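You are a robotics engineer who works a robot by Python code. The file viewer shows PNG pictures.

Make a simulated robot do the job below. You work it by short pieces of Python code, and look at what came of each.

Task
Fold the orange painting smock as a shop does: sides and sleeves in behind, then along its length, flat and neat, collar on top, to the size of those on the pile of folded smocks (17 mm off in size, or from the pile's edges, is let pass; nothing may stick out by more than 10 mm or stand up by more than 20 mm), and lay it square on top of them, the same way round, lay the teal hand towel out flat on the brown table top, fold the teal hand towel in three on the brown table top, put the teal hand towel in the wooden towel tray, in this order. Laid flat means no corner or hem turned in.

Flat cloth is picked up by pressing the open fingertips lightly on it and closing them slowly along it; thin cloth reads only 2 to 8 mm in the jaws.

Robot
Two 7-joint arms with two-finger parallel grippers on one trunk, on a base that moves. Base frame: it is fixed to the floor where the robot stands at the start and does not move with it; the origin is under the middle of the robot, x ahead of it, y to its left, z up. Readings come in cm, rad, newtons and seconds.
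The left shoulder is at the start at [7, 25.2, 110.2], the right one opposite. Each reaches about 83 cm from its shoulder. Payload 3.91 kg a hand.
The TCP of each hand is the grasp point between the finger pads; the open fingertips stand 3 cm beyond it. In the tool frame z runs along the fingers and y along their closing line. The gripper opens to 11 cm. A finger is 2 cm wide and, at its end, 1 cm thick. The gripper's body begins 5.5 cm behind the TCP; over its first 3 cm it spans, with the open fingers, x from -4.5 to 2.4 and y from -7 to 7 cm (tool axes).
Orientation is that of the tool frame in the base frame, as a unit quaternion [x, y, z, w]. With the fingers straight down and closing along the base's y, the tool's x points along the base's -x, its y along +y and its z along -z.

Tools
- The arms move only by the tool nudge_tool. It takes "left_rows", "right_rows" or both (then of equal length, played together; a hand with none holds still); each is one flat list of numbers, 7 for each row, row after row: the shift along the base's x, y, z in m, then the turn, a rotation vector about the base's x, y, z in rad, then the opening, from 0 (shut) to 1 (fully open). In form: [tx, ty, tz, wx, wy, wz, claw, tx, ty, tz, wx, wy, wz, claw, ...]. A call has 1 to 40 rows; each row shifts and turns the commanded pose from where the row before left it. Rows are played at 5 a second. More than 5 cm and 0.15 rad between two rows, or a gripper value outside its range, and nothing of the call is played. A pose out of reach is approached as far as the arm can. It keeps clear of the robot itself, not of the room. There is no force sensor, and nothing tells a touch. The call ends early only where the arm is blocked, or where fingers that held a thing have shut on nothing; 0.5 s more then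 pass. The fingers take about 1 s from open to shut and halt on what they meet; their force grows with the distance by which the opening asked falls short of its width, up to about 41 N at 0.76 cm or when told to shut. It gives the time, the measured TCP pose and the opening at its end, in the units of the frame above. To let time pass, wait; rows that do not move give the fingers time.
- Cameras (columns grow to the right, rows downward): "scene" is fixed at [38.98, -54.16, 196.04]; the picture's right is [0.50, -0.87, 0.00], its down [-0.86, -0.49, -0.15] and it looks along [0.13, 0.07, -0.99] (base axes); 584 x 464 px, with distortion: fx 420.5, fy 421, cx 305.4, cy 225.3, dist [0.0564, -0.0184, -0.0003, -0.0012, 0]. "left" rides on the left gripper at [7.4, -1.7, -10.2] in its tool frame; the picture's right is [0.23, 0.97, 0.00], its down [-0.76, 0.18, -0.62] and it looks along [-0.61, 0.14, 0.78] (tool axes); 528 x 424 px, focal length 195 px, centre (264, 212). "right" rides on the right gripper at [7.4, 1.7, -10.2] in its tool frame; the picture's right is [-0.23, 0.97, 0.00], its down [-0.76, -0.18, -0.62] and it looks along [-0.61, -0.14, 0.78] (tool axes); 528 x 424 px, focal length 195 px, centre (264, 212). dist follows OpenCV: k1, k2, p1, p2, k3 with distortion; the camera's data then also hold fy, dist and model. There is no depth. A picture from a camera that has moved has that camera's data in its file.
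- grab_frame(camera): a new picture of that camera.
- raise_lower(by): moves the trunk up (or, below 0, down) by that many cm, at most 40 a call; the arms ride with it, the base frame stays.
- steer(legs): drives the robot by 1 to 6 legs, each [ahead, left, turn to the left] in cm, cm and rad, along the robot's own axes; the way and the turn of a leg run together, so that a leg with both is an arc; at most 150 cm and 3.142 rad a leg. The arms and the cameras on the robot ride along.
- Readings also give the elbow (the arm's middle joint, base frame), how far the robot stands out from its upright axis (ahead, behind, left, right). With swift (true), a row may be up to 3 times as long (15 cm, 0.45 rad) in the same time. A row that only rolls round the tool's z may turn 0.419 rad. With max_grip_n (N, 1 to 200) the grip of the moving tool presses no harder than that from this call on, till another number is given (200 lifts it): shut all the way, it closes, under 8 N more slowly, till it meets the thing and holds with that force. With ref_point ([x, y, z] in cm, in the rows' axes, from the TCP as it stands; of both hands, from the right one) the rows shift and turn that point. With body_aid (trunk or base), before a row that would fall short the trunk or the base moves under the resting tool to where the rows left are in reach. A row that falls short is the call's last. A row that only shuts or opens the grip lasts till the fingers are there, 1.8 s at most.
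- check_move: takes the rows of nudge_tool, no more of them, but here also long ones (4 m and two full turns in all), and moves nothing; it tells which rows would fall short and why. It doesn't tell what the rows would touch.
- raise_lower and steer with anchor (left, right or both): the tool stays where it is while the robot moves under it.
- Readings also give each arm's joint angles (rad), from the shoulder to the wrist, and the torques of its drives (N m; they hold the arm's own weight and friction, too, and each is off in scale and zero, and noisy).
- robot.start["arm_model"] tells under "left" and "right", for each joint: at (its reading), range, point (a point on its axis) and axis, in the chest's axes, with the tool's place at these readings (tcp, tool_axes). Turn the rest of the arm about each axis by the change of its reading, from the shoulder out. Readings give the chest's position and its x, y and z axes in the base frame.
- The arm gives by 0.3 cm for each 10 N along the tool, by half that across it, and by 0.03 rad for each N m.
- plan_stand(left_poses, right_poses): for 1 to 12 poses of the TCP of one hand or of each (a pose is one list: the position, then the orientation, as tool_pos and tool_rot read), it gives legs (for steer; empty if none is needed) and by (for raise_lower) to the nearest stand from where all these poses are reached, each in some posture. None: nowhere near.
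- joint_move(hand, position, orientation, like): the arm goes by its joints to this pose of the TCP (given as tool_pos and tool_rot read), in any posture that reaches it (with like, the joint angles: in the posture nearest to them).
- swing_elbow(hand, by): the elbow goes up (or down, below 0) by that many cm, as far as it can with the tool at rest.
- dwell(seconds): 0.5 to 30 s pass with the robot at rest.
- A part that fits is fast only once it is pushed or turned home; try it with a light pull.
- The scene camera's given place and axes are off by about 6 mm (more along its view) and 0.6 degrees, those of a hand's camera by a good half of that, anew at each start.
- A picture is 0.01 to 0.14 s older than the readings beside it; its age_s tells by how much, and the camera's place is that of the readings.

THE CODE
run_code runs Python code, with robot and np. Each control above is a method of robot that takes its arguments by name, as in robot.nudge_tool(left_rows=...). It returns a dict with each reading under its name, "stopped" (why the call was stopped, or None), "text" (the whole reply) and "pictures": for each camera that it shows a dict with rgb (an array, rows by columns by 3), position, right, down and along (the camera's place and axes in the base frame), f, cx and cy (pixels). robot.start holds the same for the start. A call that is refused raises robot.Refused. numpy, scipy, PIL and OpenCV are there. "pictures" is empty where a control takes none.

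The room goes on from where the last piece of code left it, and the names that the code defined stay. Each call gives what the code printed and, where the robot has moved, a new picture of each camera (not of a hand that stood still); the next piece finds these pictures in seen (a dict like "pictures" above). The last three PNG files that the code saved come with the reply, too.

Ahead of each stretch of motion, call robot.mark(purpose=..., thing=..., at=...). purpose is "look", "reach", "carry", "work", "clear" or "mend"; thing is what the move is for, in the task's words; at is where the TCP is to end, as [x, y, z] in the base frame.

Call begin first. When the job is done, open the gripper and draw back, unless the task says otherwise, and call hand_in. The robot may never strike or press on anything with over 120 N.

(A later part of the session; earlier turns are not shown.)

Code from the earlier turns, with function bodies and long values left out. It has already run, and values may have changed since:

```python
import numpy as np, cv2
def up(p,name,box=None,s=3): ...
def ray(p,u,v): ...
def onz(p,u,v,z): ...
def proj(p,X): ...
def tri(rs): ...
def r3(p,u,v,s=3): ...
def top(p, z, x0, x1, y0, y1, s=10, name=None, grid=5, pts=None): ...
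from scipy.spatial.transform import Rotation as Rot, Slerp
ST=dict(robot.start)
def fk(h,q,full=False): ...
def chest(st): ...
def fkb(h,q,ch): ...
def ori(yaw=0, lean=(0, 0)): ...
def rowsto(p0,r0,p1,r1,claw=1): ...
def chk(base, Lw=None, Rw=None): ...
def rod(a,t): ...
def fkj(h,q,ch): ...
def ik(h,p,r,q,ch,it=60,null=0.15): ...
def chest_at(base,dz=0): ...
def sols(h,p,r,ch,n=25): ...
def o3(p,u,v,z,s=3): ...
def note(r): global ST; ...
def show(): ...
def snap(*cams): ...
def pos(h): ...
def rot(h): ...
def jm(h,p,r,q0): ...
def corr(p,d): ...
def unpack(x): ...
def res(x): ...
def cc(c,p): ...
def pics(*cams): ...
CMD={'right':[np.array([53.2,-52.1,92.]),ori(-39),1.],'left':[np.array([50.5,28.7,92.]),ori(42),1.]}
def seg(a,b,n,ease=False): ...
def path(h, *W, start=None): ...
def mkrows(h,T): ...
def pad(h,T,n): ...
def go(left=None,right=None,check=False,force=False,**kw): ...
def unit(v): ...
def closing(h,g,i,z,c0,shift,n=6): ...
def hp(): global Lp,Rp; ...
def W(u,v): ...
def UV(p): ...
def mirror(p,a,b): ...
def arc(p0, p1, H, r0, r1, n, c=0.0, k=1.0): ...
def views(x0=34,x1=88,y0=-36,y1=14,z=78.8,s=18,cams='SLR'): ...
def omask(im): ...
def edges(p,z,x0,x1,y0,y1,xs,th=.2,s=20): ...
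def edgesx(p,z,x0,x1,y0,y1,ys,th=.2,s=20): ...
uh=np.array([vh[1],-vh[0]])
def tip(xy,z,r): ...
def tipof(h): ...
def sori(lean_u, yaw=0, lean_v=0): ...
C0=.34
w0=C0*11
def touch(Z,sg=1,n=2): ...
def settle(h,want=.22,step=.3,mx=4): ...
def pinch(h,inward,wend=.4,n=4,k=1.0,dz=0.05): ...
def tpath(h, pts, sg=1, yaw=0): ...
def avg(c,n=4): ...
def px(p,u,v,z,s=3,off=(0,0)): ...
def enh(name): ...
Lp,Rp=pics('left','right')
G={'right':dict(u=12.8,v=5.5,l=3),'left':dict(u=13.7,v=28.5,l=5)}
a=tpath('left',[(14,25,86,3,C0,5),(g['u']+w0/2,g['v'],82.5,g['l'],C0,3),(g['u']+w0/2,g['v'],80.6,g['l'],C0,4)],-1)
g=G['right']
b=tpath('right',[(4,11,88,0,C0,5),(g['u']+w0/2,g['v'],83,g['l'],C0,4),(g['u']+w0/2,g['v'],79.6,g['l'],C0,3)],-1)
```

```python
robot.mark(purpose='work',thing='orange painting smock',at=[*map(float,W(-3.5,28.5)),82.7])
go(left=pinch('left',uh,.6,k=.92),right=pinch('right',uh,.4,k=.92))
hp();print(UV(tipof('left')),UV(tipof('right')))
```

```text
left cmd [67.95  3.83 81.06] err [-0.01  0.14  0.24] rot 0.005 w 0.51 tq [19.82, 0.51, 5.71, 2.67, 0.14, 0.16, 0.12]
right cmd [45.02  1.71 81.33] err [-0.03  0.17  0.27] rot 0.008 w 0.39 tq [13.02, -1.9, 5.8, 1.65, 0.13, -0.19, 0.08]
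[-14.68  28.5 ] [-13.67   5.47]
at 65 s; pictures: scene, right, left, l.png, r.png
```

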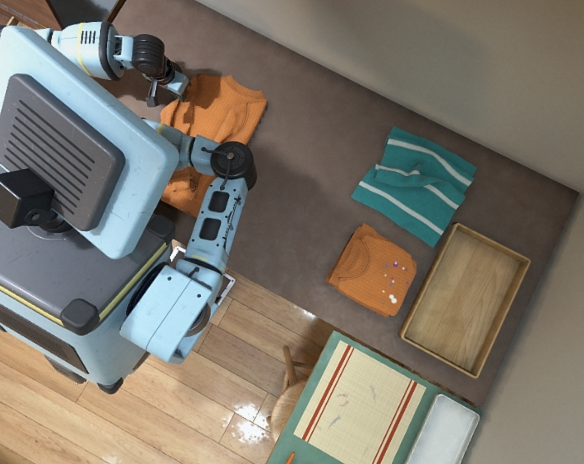

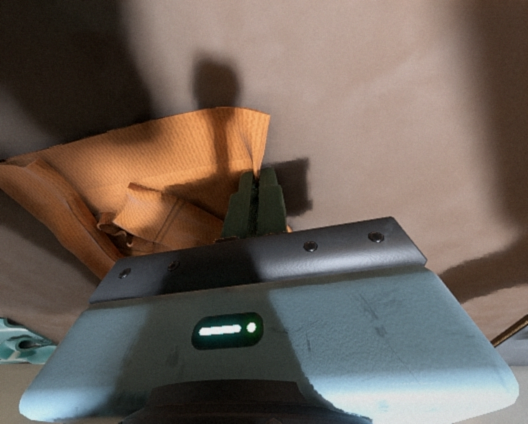

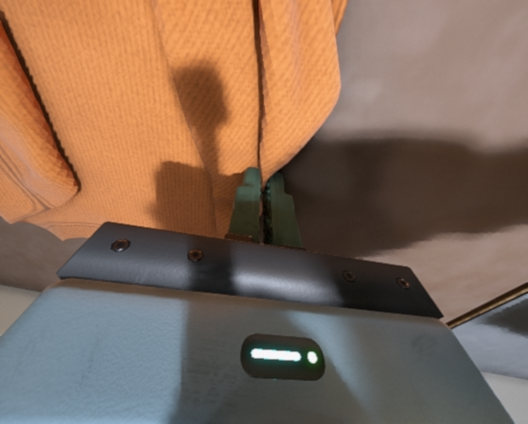

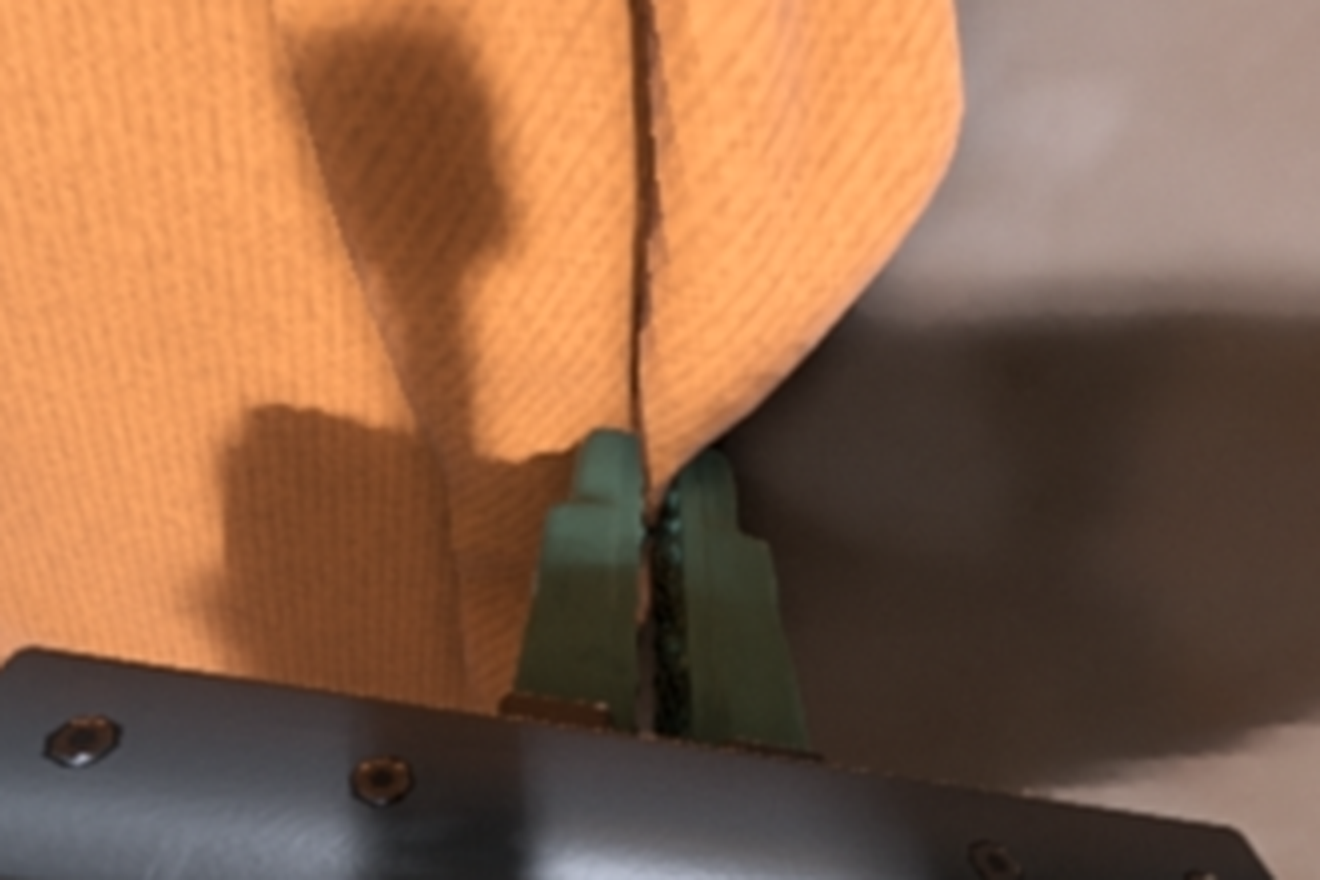

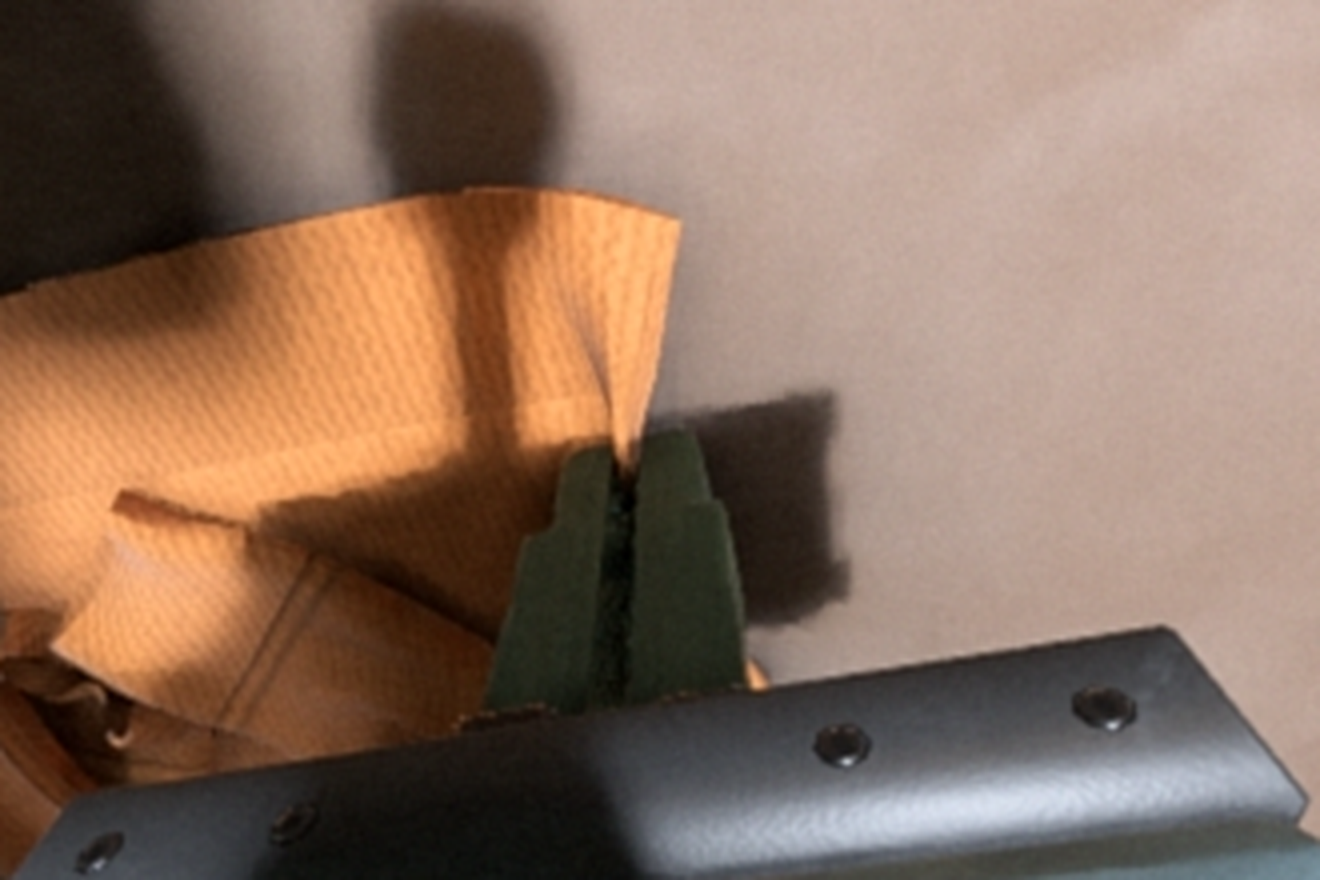

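```python
a=tpath('left',[(13.9,28.6,81.2,0,0,2),(11.4,28.8,83.6,-9,0,2),(8,28.9,84.4,-20,0,2),(5.2,28.9,83.3,-32,0,2),(3.9,28.8,81.6,-40,0,2)],-1)
b=tpath('right',[(13,5.4,80.8,-3,0,2),(10.8,5.2,82.8,-14,0,2),(8,5.1,83.4,-27,0,2),(5.6,5.1,82.5,-38,0,2),(4.6,5.2,81.2,-44,0,2)],-1)
go(left=a,right=b)
Sp=avg('scene',4);Lp,Rp=pics('left','right')
top(Sp,79.3,36,86,-26,8,24,'s.png',grid=2);up(Lp,'l.png',(0,0,528,300),3);up(Rp,'r.png',(0,0,528,300),3)
```

```text
left cmd [68.79 -8.97 83.9 ] err [-0.08  0.08  0.11] rot 0.006 w 0.34 tq [23.37, 0.73, 4.63, -1.58, -0.44, -0.35, 0.05]
right cmd [45.19 -9.42 83.36] err [ 0.01 -0.03  0.03] rot 0.005 w 0.26 tq [12.65, -0.11, 6.02, 4.28, -0.06, 0.69, 0.03]
at 72 s; pictures: scene, right, left, s.png, l.png, r.png
```

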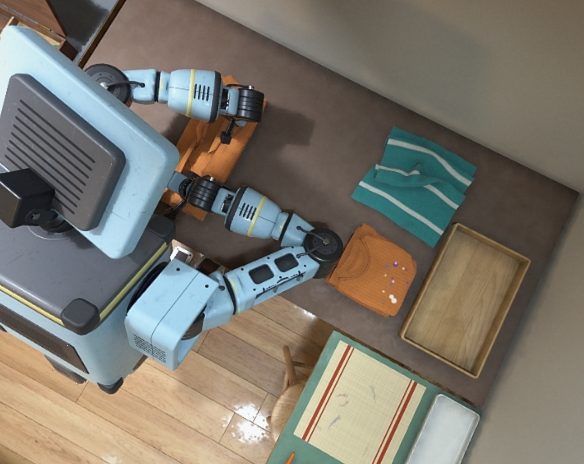

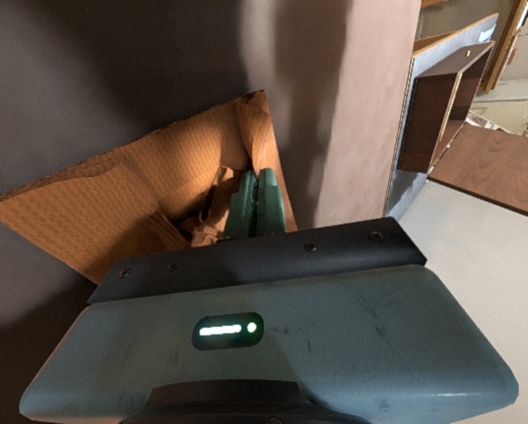

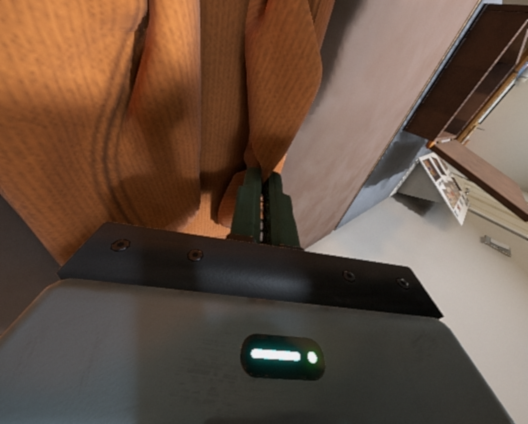

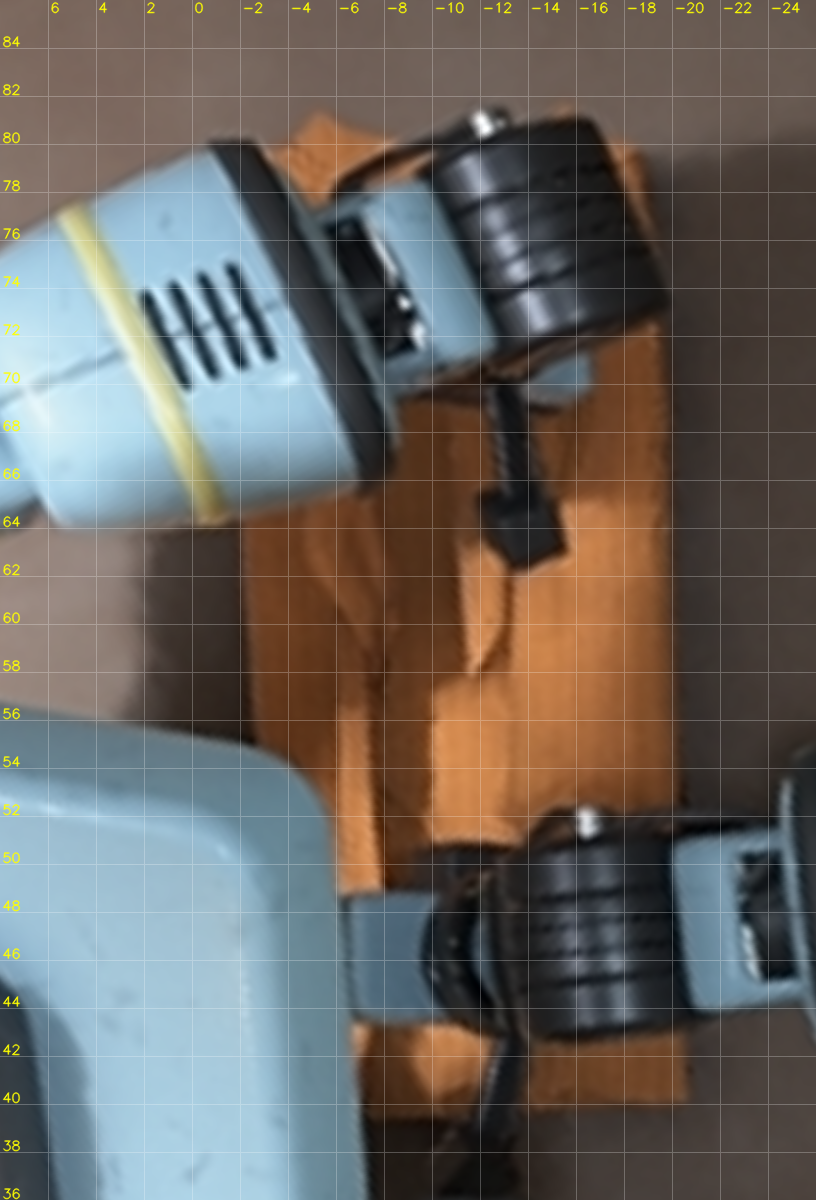

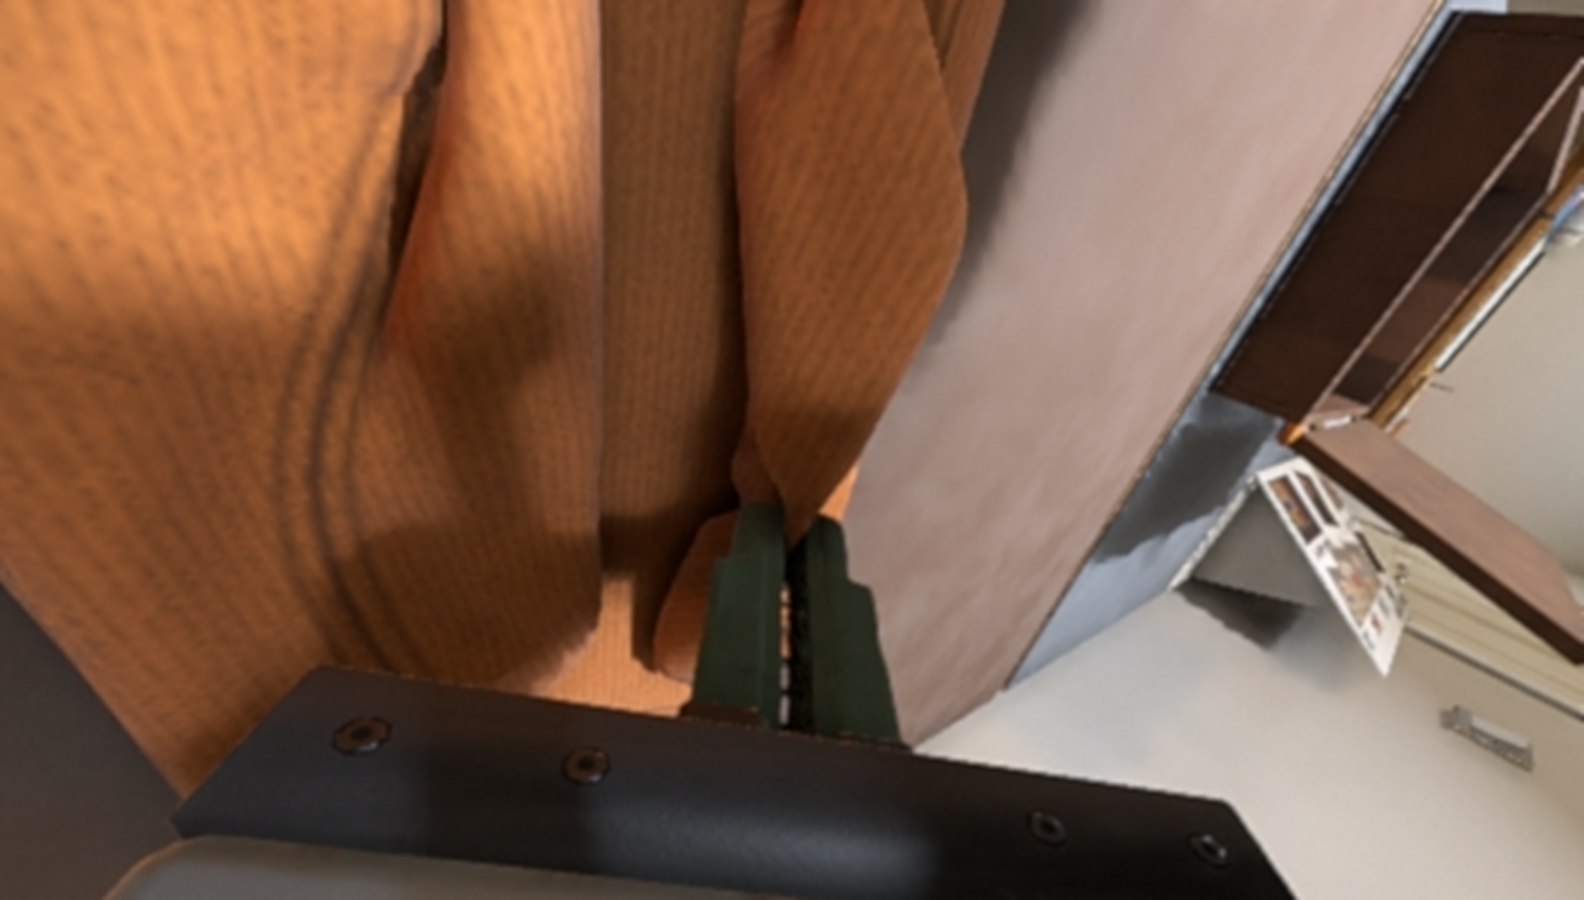

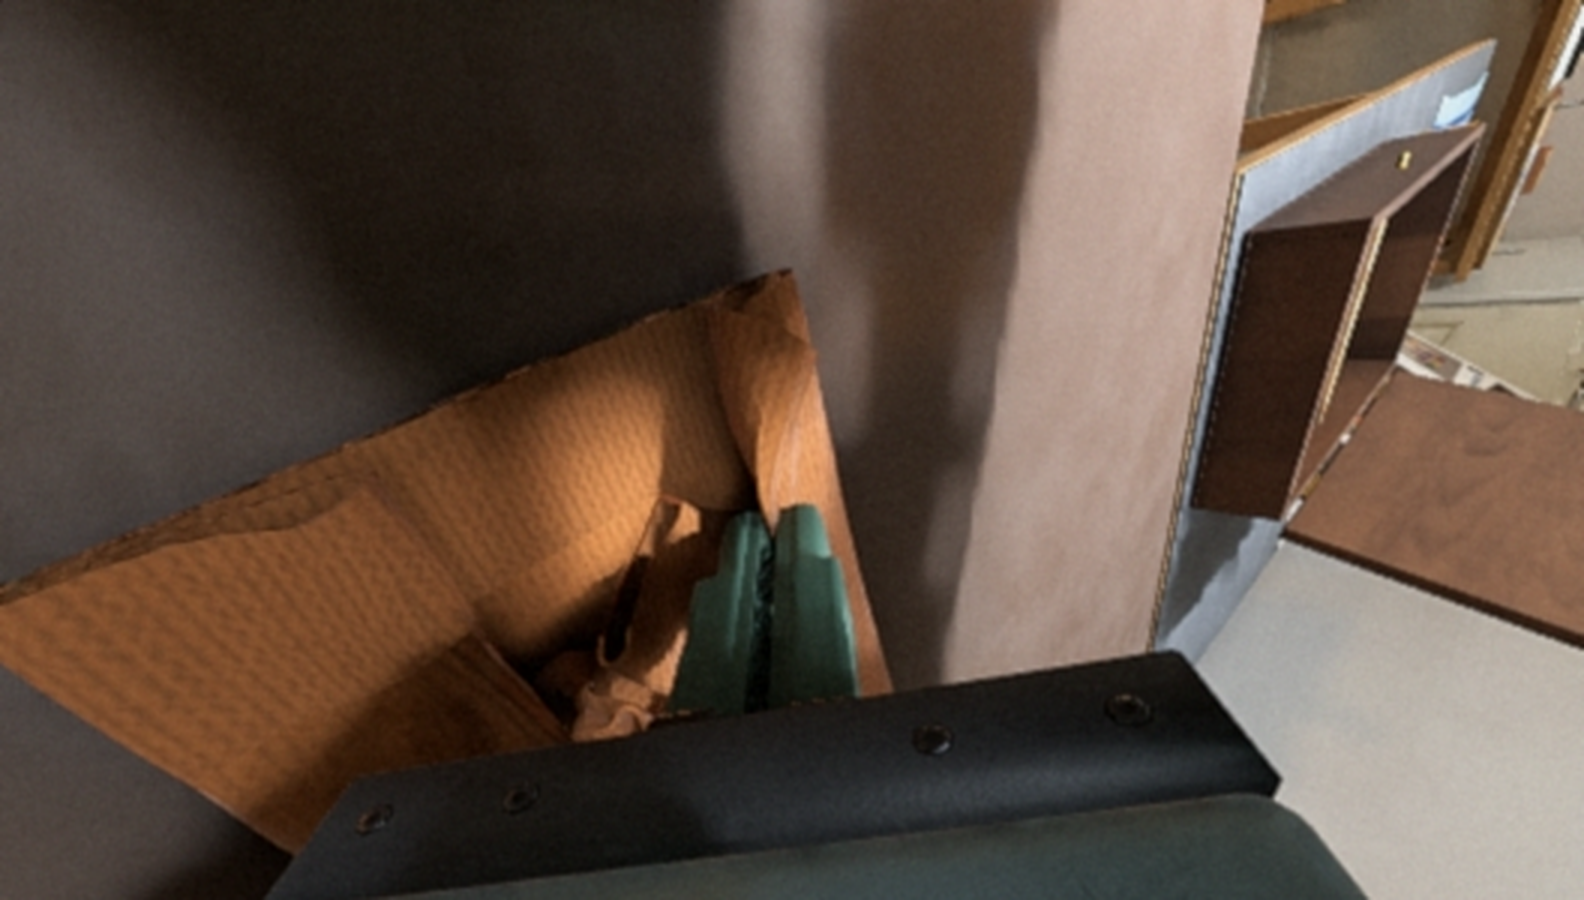

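```python
for z in (78.5,79,79.5): print(z,'hem L',px(Rp,792,270,z),px(Rp,850,550,z),px(Rp,888,690,z),'hem R',px(Rp,0,655,z),px(Rp,280,848,z),'| L cam left edge',px(Lp,1003,5,z),px(Lp,858,470,z),'right edge',px(Lp,5,585,z),px(Lp,175,790,z))
edges(Sp,79.3,34,88,-36,14,[41,52,56,60,64,68,72])
```

```text
78.5 hem L [39.56 -3.05 78.5 ] [48.29 -2.53 78.5 ] [55.81 -1.57 78.5 ] hem R [ 41.16 -19.78  78.5 ] [ 46.46 -19.45  78.5 ] | L cam left edge [57.34 -1.52 78.5 ] [68.74 -1.   78.5 ] right edge [ 69.51 -19.93  78.5 ] [ 74.81 -19.46  78.5 ]
79 hem L [39.5 -3.5 79. ] [47.92 -3.01 79.  ] [55.16 -2.08 79.  ] hem R [ 41.05 -19.62  79.  ] [ 46.15 -19.3   79.  ] | L cam left edge [57.53 -2.14 79.  ] [68.46 -1.65 79.  ] right edge [ 69.2  -19.81  79.  ] [ 74.29 -19.36  79.  ]
79.5 hem L [39.45 -3.96 79.5 ] [47.54 -3.48 79.5 ] [54.5  -2.59 79.5 ] hem R [ 40.94 -19.45  79.5 ] [ 45.85 -19.14  79.5 ] | L cam left edge [57.71 -2.76 79.5 ] [68.18 -2.29 79.5 ] right edge [ 68.89 -19.69  79.5 ] [ 73.77 -19.26  79.5 ]
x 41 [ -7.15 -12.05 -13.95 -20.65]
x 52 [ -5.9  -15.65]
x 56 [ -2.05 -20.3 ]
x 60 [ -1.95 -20.15]
x 64 [ -1.55 -12.3  -15.1  -20.05]
x 68 [ -8.8  -12.45 -14.2  -20.05]
x 72 [-17.25 -19.8 ]
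at 72 s; pictures: none, as the robot has not moved
```

```python
go(left=tpath('left',[(3.6,28.7,80.5,-37,0,3)],-1),right=tpath('right',[(5.1,5.4,80.1,-40,0,3)],-1))
robot.mark(purpose='clear',thing='orange painting smock',at=[*map(float,W(-10,30)),92])
a=tpath('left',[(3.2,28.7,80.9,-35,.2,2),(1.2,28.7,80.7,-18,.2,3),(.3,28.7,80.7,-8,.2,2),(0,28.7,85,-3,.3,2),(8,30,89,3,.4,3)],-1)
b=tpath('right',[(4.6,5.2,80.5,-37,.2,2),(2.4,4.4,80.2,-17,.2,3),(1.2,4.0,80.2,-6,.2,2),(.5,4,85,-3,.3,2),(-6,10,90,-3,.4,3)],-1)
go(left=a,right=b)
Sp=avg('scene',4);Lp,Rp=pics('left','right')
top(Sp,79.3,36,86,-26,8,24,'s.png',grid=2);up(Lp,'l.png',(0,0,528,300),3);up(Rp,'r.png',(0,0,528,300),3)
```

```text
left cmd [68.7  -9.15 82.9 ] err [-0.02  0.06  0.02] rot 0.004 w 0.34 tq [23.4, 0.13, 3.91, -1.4, -0.33, -0.51, -0.01]
right cmd [45.36 -8.75 82.4 ] err [-0.    0.01  0.04] rot 0.002 w 0.26 tq [12.82, -0.24, 5.99, 4.0, -0.13, 0.59, 0.07]
left cmd [69.73 -2.74 92.  ] err [-0.01  0.12  0.07] rot 0.005 w 4.35 tq [22.39, 0.63, 6.08, -0.11, 0.12, -0.01, 0.05]
right cmd [ 50.35 -17.88  93.  ] err [0.03 0.05 0.12] rot 0.007 w 4.37 tq [15.57, 0.25, 6.97, -0.06, -0.09, -0.04, 0.01]
at 80 s; pictures: scene, right, left, s.png, l.png, r.png
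```

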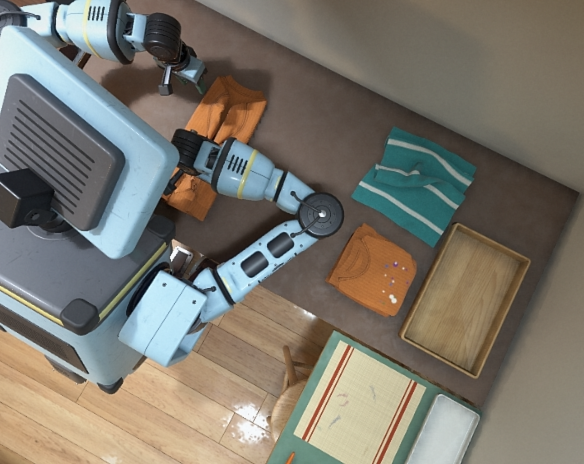

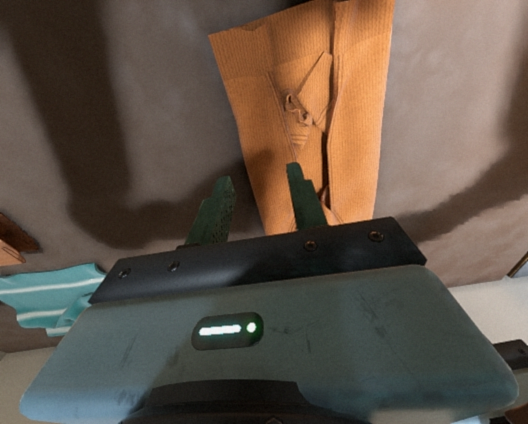

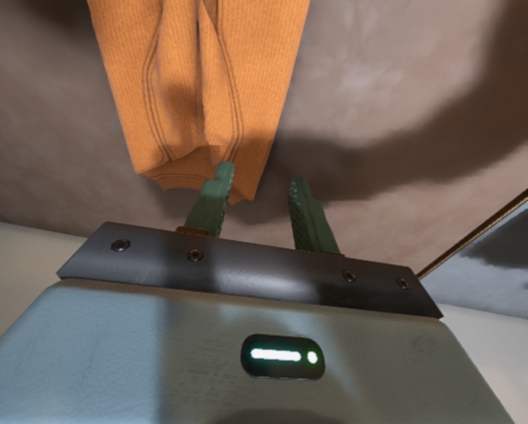

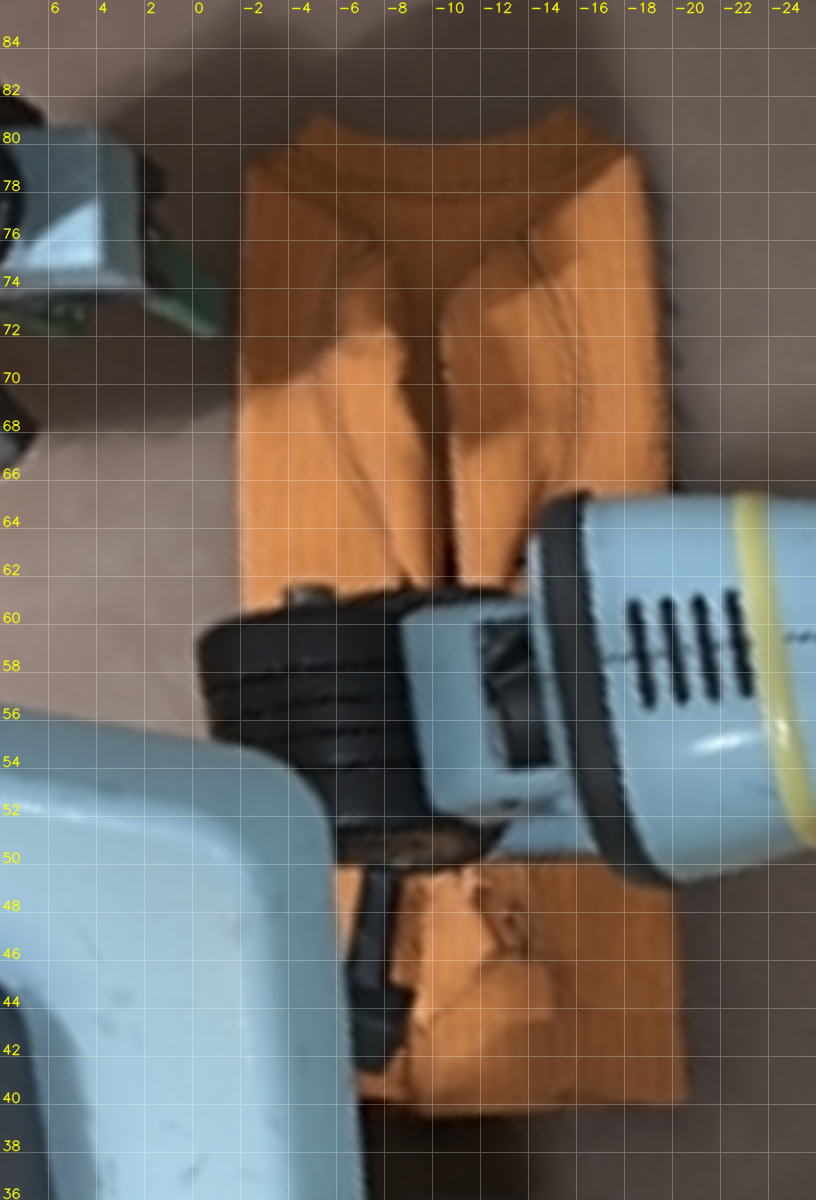

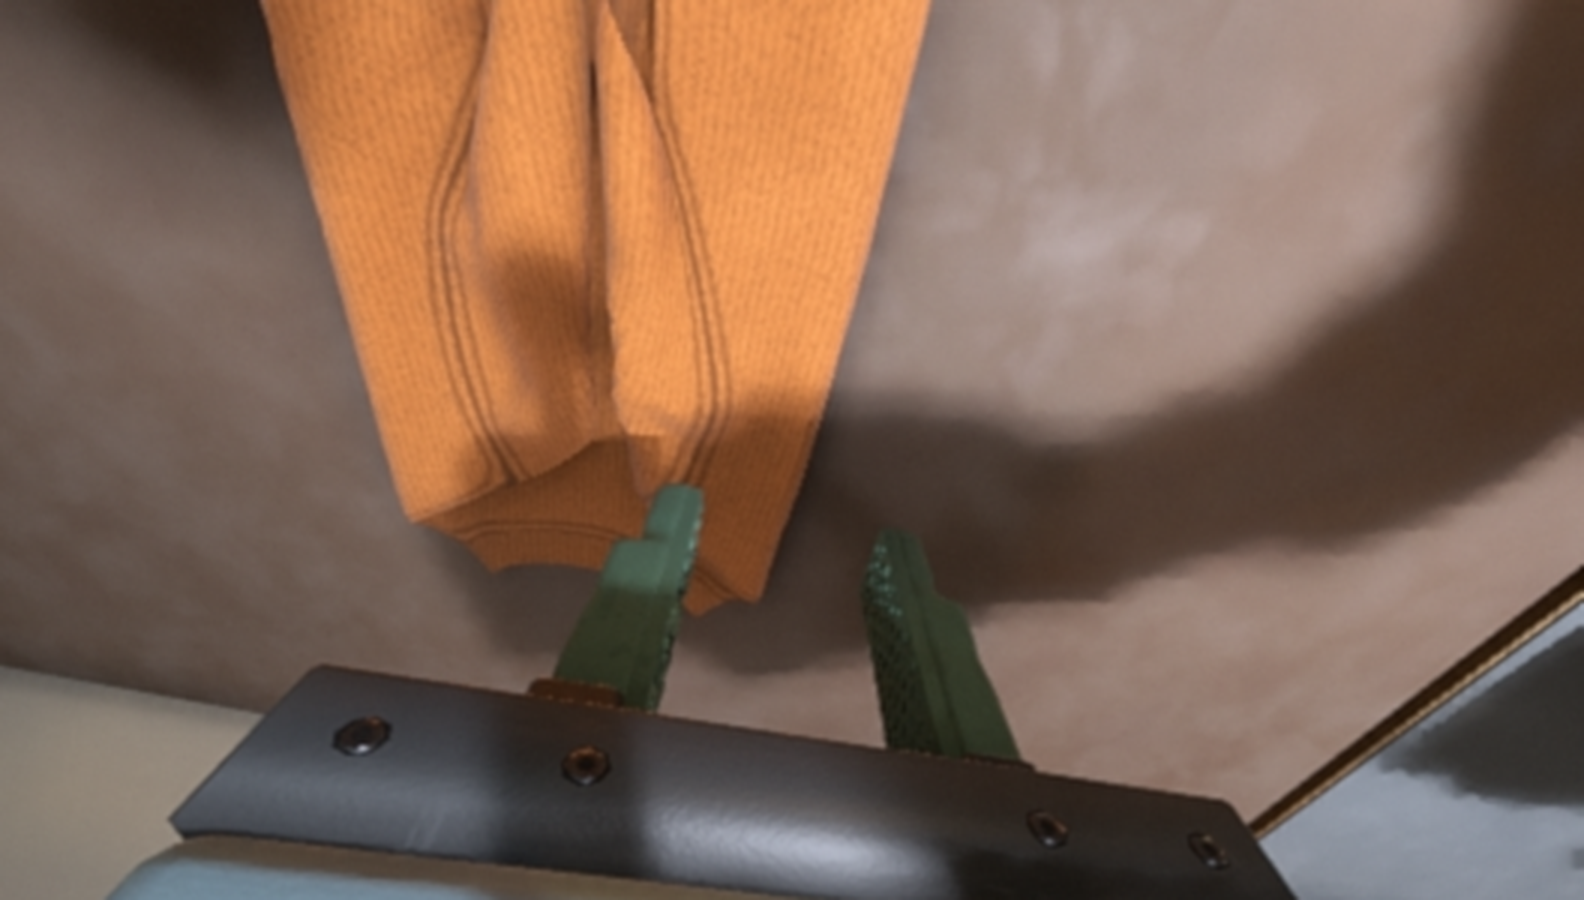

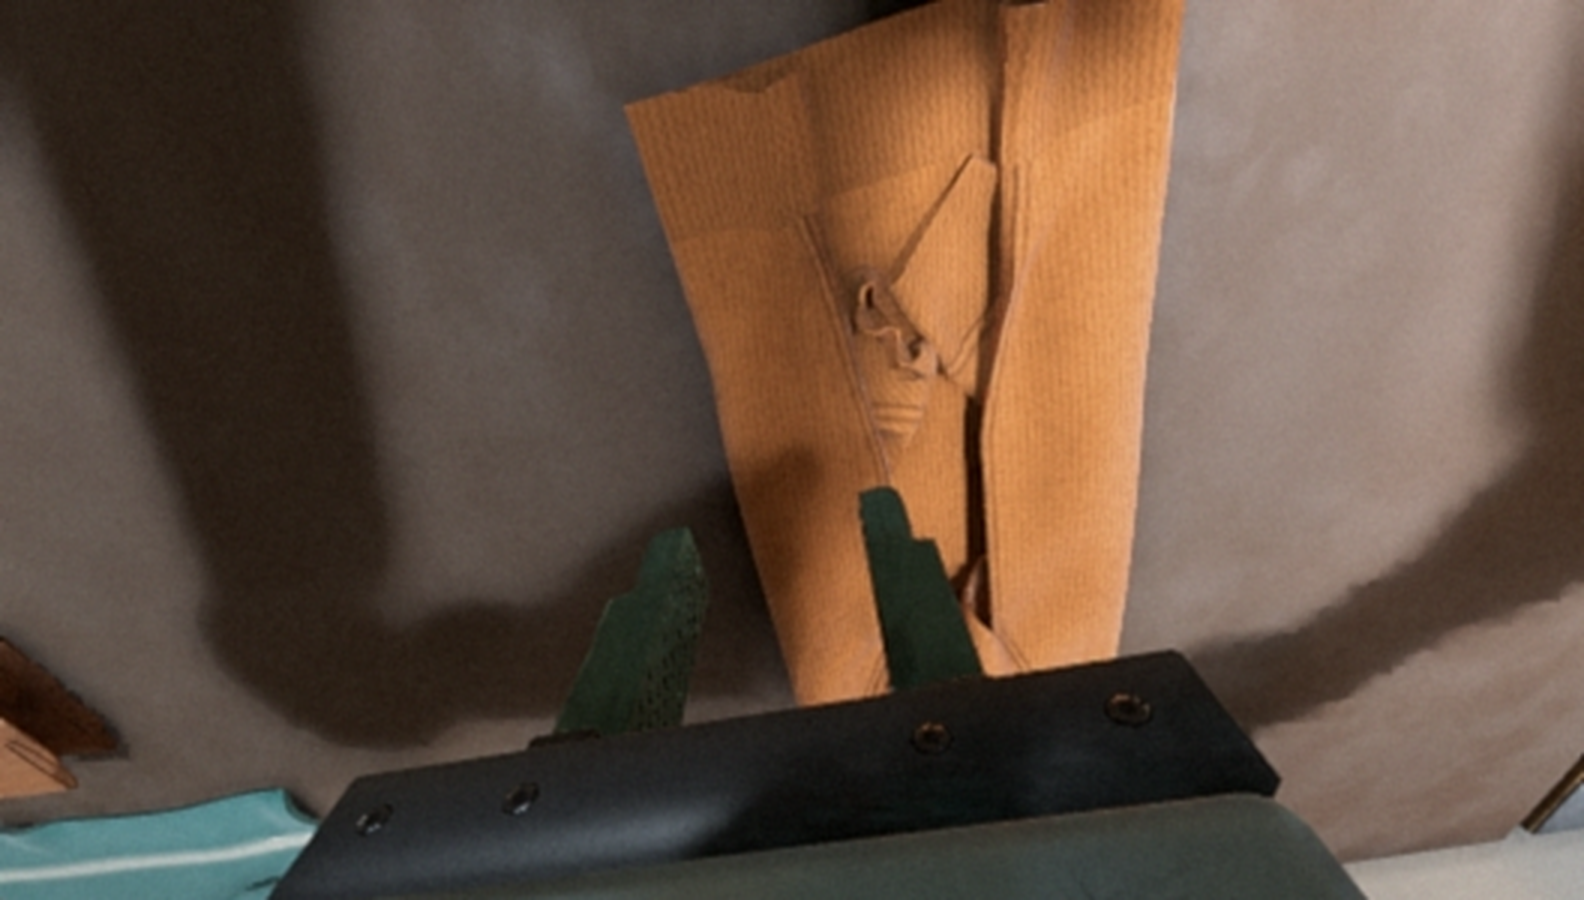

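```python
edges(Rp,79.0,34,88,-36,14,[41,44,48,52]);edges(Lp,79.2,34,88,-36,14,[62,66,70,74,77,78.5]);edges(Sp,79.2,34,88,-36,14,[41,46,66,70,74,77,78.5])
edgesx(Rp,78.4,34,88,-36,14,[-8,-12,-16,-19]);edgesx(Sp,78.4,34,88,-36,14,[-3,-4,-5.2,-8,-12,-15.5,-17,-18]);edgesx(Lp,78.4,34,88,-36,14,[-3,-4,-5.2,-12,-15.5,-17,-18])
O=np.array([39.9,-11.85]);vh=unit([1,.033]);uh=np.array([vh[1],-vh[0]]);YW=1.9
SG={'left':-1,'right':1}
def vori(h,lv,lo=8): return sori(SG[h]*lo,SG[h]*90,lv)
def vpath(h,pts,lo=8):
    # pts: (|u|,v,z of the fingertips, lean toward +v, claw, rows)
    out=[];a=CMD[h]
    for u,v,z,l,c,n in pts:
        r=vori(h,l,lo);b=[tip(W(SG[h]*u,v),z,r),r,c]
        ta=a[0]+3*a[1].apply([0,0,1]);tb=b[0]+3*r.apply([0,0,1])
        out+=[[p-3*q.apply([0,0,1]),q,cl] for p,q,cl in seg([ta,a[1],a[2]],[tb,r,c],n)];a=b
    return out
def longchk(TT):
    kw={}
    for h,T in TT.items(): kw[h+'_rows']=mkrows(h,T)
    return robot.check_move(**kw)['text']
for endlean in (0,-10,-20):
  for lo in (4,8):
    TT={h:vpath(h,[(8,36,88,0,.5,4),(6.9,39,78.3,4,.5,2),(6.9,33,88,0,0,2),(6.9,21,93,-10,0,2),(6.9,9,88,endlean,0,2),(6.9,5,81.2,endlean,0,2),(6.9,1.5,81.2,0,.2,2),(6.9,1.5,90,0,.2,2)],lo) for h in SG}
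    print(endlean,lo,longchk(TT))
```

```text
x 41 [ -3.65 -20.35 -31.1  -31.3  -31.35 -34.15 -34.2  -34.95 -35.55 -35.95]
x 44 [ -3.5 -20.1 -32.4]
x 48 [ -3.35 -19.8  -34.35]
x 52 [ 13.75  13.2   -3.15 -20.1 ]
x 62 [ -2.45 -15.9 ]
x 66 [ -2.3 -20.4]
x 70 [ -2.   -19.85]
x 74 [ -2.  -19.5]
x 77 [ -2.1   -5.75  -8.3  -19.1 ]
x 78.5 [ -2.2   -5.8   -9.75 -18.9 ]
x 41 [ -7.2  -20.65]
x 46 [ -7.95 -20.5 ]
x 66 [ -2.05 -20.2 ]
x 70 [ -1.55 -19.85]
x 74 [ -1.65 -19.6 ]
x 77 [ 11.9   10.55  -1.85 -19.25]
x 78.5 [ 12.2   11.8   -1.95 -19.  ]
y -8 [68.05 40.05]
y -12 [72.25 70.1  57.75 39.4 ]
y -16 [81.3  80.85 67.9  40.05]
y -19 [67.75 40.2 ]
y -3 [80.25 61.1  60.9  60.35]
y -4 [81.   61.75]
y -5.2 [81.65 61.3 ]
y -8 [80.7  61.85 61.7  61.25 48.75 45.5  45.2  44.85 42.45 38.95]
y -12 [80.75 61.4  50.05 37.65]
y -15.5 [81.95 65.4  50.25 39.85]
y -17 [80.7  65.7  49.9  39.85]
y -18 [80.25 65.75 49.25 39.85]
y -3 [79.9  58.35]
y -4 [80.35 58.65]
y -5.2 [81.55 58.95]
y -12 [80.45 60.8 ]
y -15.5 [81.9  61.75]
y -17 [80.6  62.15]
y -18 [80.2 62.4]
0 4 right hand would fall short: row 17, 18 (row 17: joint 4 at its end (1 is at the shoulder); short by 4.5 cm and 0.0 rad; the last pose is in reach with the trunk moved by 5.0 cm; with body_aid the robot looks for a place from which the rows are in reach)
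0 8 left hand would fall short: row 17, 18 (row 17: joint 4 at its end (1 is at the shoulder); short by 2.2 cm and 0.0 rad; the last pose is in reach with the trunk moved by 5.0 cm; with body_aid the robot looks for a place from which the rows are in reach)
right hand would fall short: row 16, 17, 18 (row 16: joint 4 at its end (1 is at the shoulder); short by 1.2 cm and 0.0 rad; the last pose is in reach with the trunk moved by 10.0 cm; with body_aid the robot looks for a place from which the rows are in reach)
-10 4 right hand would fall short: row 14, 15, 17, 18 (row 14: joint 4 at its end (1 is at the shoulder); short by 1.0 cm and 0.0 rad; the last pose is in reach with the trunk moved by 5.0 cm; with body_aid the robot looks for a place from which the rows are in reach)
-10 8 left hand would fall short: row 17, 18 (row 17: joint 4 at its end (1 is at the shoulder); short by 2.2 cm and 0.0 rad; the last pose is in reach with the trunk moved by 5.0 cm; with body_aid the robot looks for a place from which the rows are in reach)
right hand would fall short: row 14, 15, 16, 17, 18 (row 14: joint 4 at its end (1 is at the shoulder); short by 4.0 cm and 0.0 rad; the last pose is in reach with the trunk moved by 10.0 cm; with body_aid the robot looks for a place from which the rows are in reach)
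-20 4 left hand would fall short: row 13, 14, 15 (row 13: joint 4 at its end (1 is at the shoulder); short by 1.1 cm and 0.0 rad; another posture of the arm reaches the last pose; with body_aid the robot looks for a place from which the rows are in reach)
right hand would fall short: row 12, 13, 14, 15, 16, 17, 18 (row 12: joint 4 at its end (1 is at the shoulder); short by 1.2 cm and 0.017 rad; the last pose is in reach with the trunk moved by 5.0 cm; with body_aid the robot looks for a place from which the rows are in reach)
-20 8 left hand would fall short: row 12, 13, 14, 15, 16, 17, 18 (row 12: joint 4 at its end (1 is at the shoulder); short by 0.7 cm and 0.017 rad; the last pose is in reach with the trunk moved by 5.0 cm; with body_aid the robot looks for a place from which the rows are in reach)
right hand would fall short: row 12, 13, 14, 15, 16, 17, 18 (row 12: joint 4 at its end (1 is at the shoulder); short by 2.0 cm and 0.035 rad; the last pose is in reach with the trunk moved by 10.0 cm; with body_aid the robot looks for a place from which the rows are in reach)
at 80 s; pictures: scene
```

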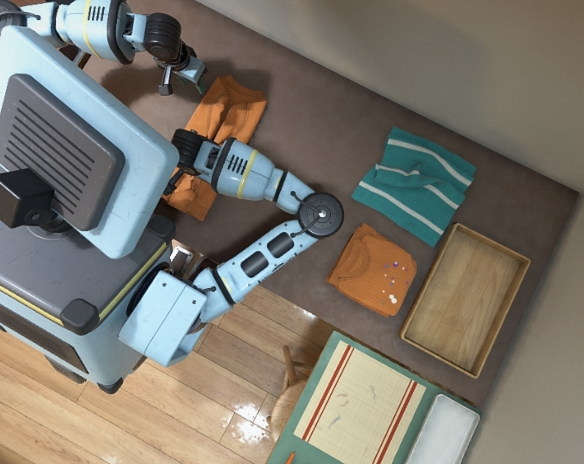

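```python
for lo in (4,6):
    TT={h:vpath(h,[(8,36,88,0,.5,4),(6.9,39,78.3,4,.5,2),(6.9,33,88,0,0,2),(6.9,21,93,-10,0,2),(6.9,9,88,-5,0,2),(6.9,4.6,81.0,0,0,2),(6.9,1.5,80.5,12,.2,2),(6.9,1.5,84,14,.2,2),(6.9,8,88,14,.2,2),(6,20,84,20,.6,2),(5.7,19.5,78.8,15,.6,2),(5.7,16.5,79.3,30,0,2),(5.7,14,98,0,0,2)],lo) for h in SG}
    print(lo,longchk(TT))
def pori(h,lv,lo=8,yaw=-90): return Rot.from_euler('z',yaw-YW,degrees=True)*vori(h,lv,lo)
qL=np.array(ST['left_joint angles']);qR=np.array(ST['right_joint angles'])
def pose_pile(h,y,z,lv,lo=8):
    r=pori(h,lv,lo);return tip([51.6-SG[h]*5.7,y],z,r),r
for B in[(15,-25,-45),(18,-28,-45),(18,-30,-55),(20,-30,-50),(15,-30,-60),(20,-33,-45),(20,-25,-60),(22,-30,-60)]:
    ch=chest_at((B[0],B[1],np.radians(B[2])));s=''
    for h in SG:
        for (y,z,lv) in[(-62,104,0),(-76.5,84,0),(-76.5,84,20)]:
            p,r=pose_pile(h,y,z,lv);q,e,m,pts=ik(h,p,r,[2.0,.4,-1.7,1.3,1.6,-1.3,-.5],ch)
            s+=' %s e%.1f m%.2f d%.0f |'%(h[0],e,m,np.linalg.norm(pts[5]-pts[1]))
    print(B,s)
```

```text
4 every row is in reach
6 every row is in reach
(15, -25, -45)  l e0.0 m0.34 d57 | l e5.6 m0.00 d64 | l e14.0 m0.19 d63 | r e0.0 m0.45 d46 | r e0.0 m0.68 d50 | r e0.0 m0.63 d55 |
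(18, -28, -45)  l e0.0 m0.37 d53 | l e0.3 m0.05 d64 | l e12.3 m0.00 d64 | r e0.0 m0.45 d42 | r e0.0 m0.68 d46 | r e0.0 m0.67 d50 |
(18, -30, -55)  l e0.0 m0.36 d47 | l e0.0 m0.57 d58 | l e1.4 m0.04 d64 | r e0.0 m0.47 d46 | r e0.0 m0.68 d49 | r e0.0 m0.65 d54 |
(20, -30, -50)  l e0.0 m0.38 d48 | l e0.0 m0.43 d60 | l e4.4 m0.00 d64 | r e0.0 m0.46 d42 | r e0.0 m0.68 d45 | r e0.0 m0.68 d50 |
(15, -30, -60)  l e0.0 m0.33 d46 | l e0.0 m0.57 d57 | l e0.0 m0.21 d64 | r e0.0 m0.41 d50 | r e0.0 m0.54 d54 | r e0.0 m0.52 d58 |
(20, -33, -45)  l e0.0 m0.39 d48 | l e0.0 m0.39 d59 | l e9.2 m0.00 d64 | r e0.0 m0.45 d39 | r e0.0 m0.58 d41 | r e0.0 m0.72 d46 |
(20, -25, -60)  l e0.0 m0.36 d49 | l e0.0 m0.56 d60 | l e3.8 m0.00 d64 | r e0.0 m0.47 d48 | r e0.0 m0.68 d53 | r e0.0 m0.58 d58 |
(22, -30, -60)  l e0.0 m0.37 d43 | l e0.0 m0.60 d55 | l e0.0 m0.29 d62 | r e0.0 m0.48 d44 | r e0.0 m0.68 d48 | r e0.0 m0.64 d53 |
at 80 s; pictures: scene
```

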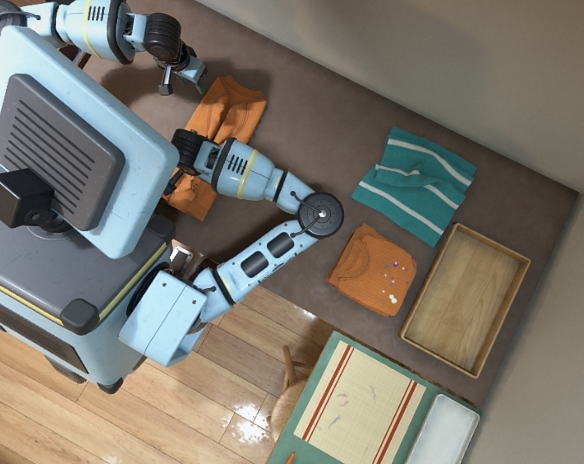

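```python
LO=5
O=np.array([39.9,-11.85])
print(UV([80.3,-3.6]),UV([80.5,-17.4]),UV([78,-2.1]),UV([78,-19.0]))
a=vpath('left',[(8.5,38.5,86,2,.5,11),(6.9,39.1,82.5,4,.5,3),(6.9,39.1,80.6,4,.5,2)],LO)
b=vpath('right',[(9,35,86.5,2,.5,11),(6.9,39.2,82.5,4,.5,3),(6.9,39.2,80.6,4,.5,2)],LO)
robot.mark(purpose='reach',thing='orange painting smock',at=[float(x) for x in b[-1][0]])
go(left=a,right=b);hp()
```

```text
[-6.91 40.65] [ 6.89 40.39] [-8.49 38.4 ] [ 8.4  37.84]
left cmd [78.95 -3.4  83.58] err [-0.    0.08  0.06] rot 0.003 w 5.55 tq [26.48, 0.94, 4.93, 1.91, 0.06, 0.1, 0.04]
right cmd [ 79.52 -17.71  83.58] err [0.01 0.05 0.02] rot 0.006 w 5.35 tq [22.9, -0.31, 5.69, 1.39, 0.05, 0.04, 0.04]
at 84 s; pictures: scene, right, left, l.png, r.png
```

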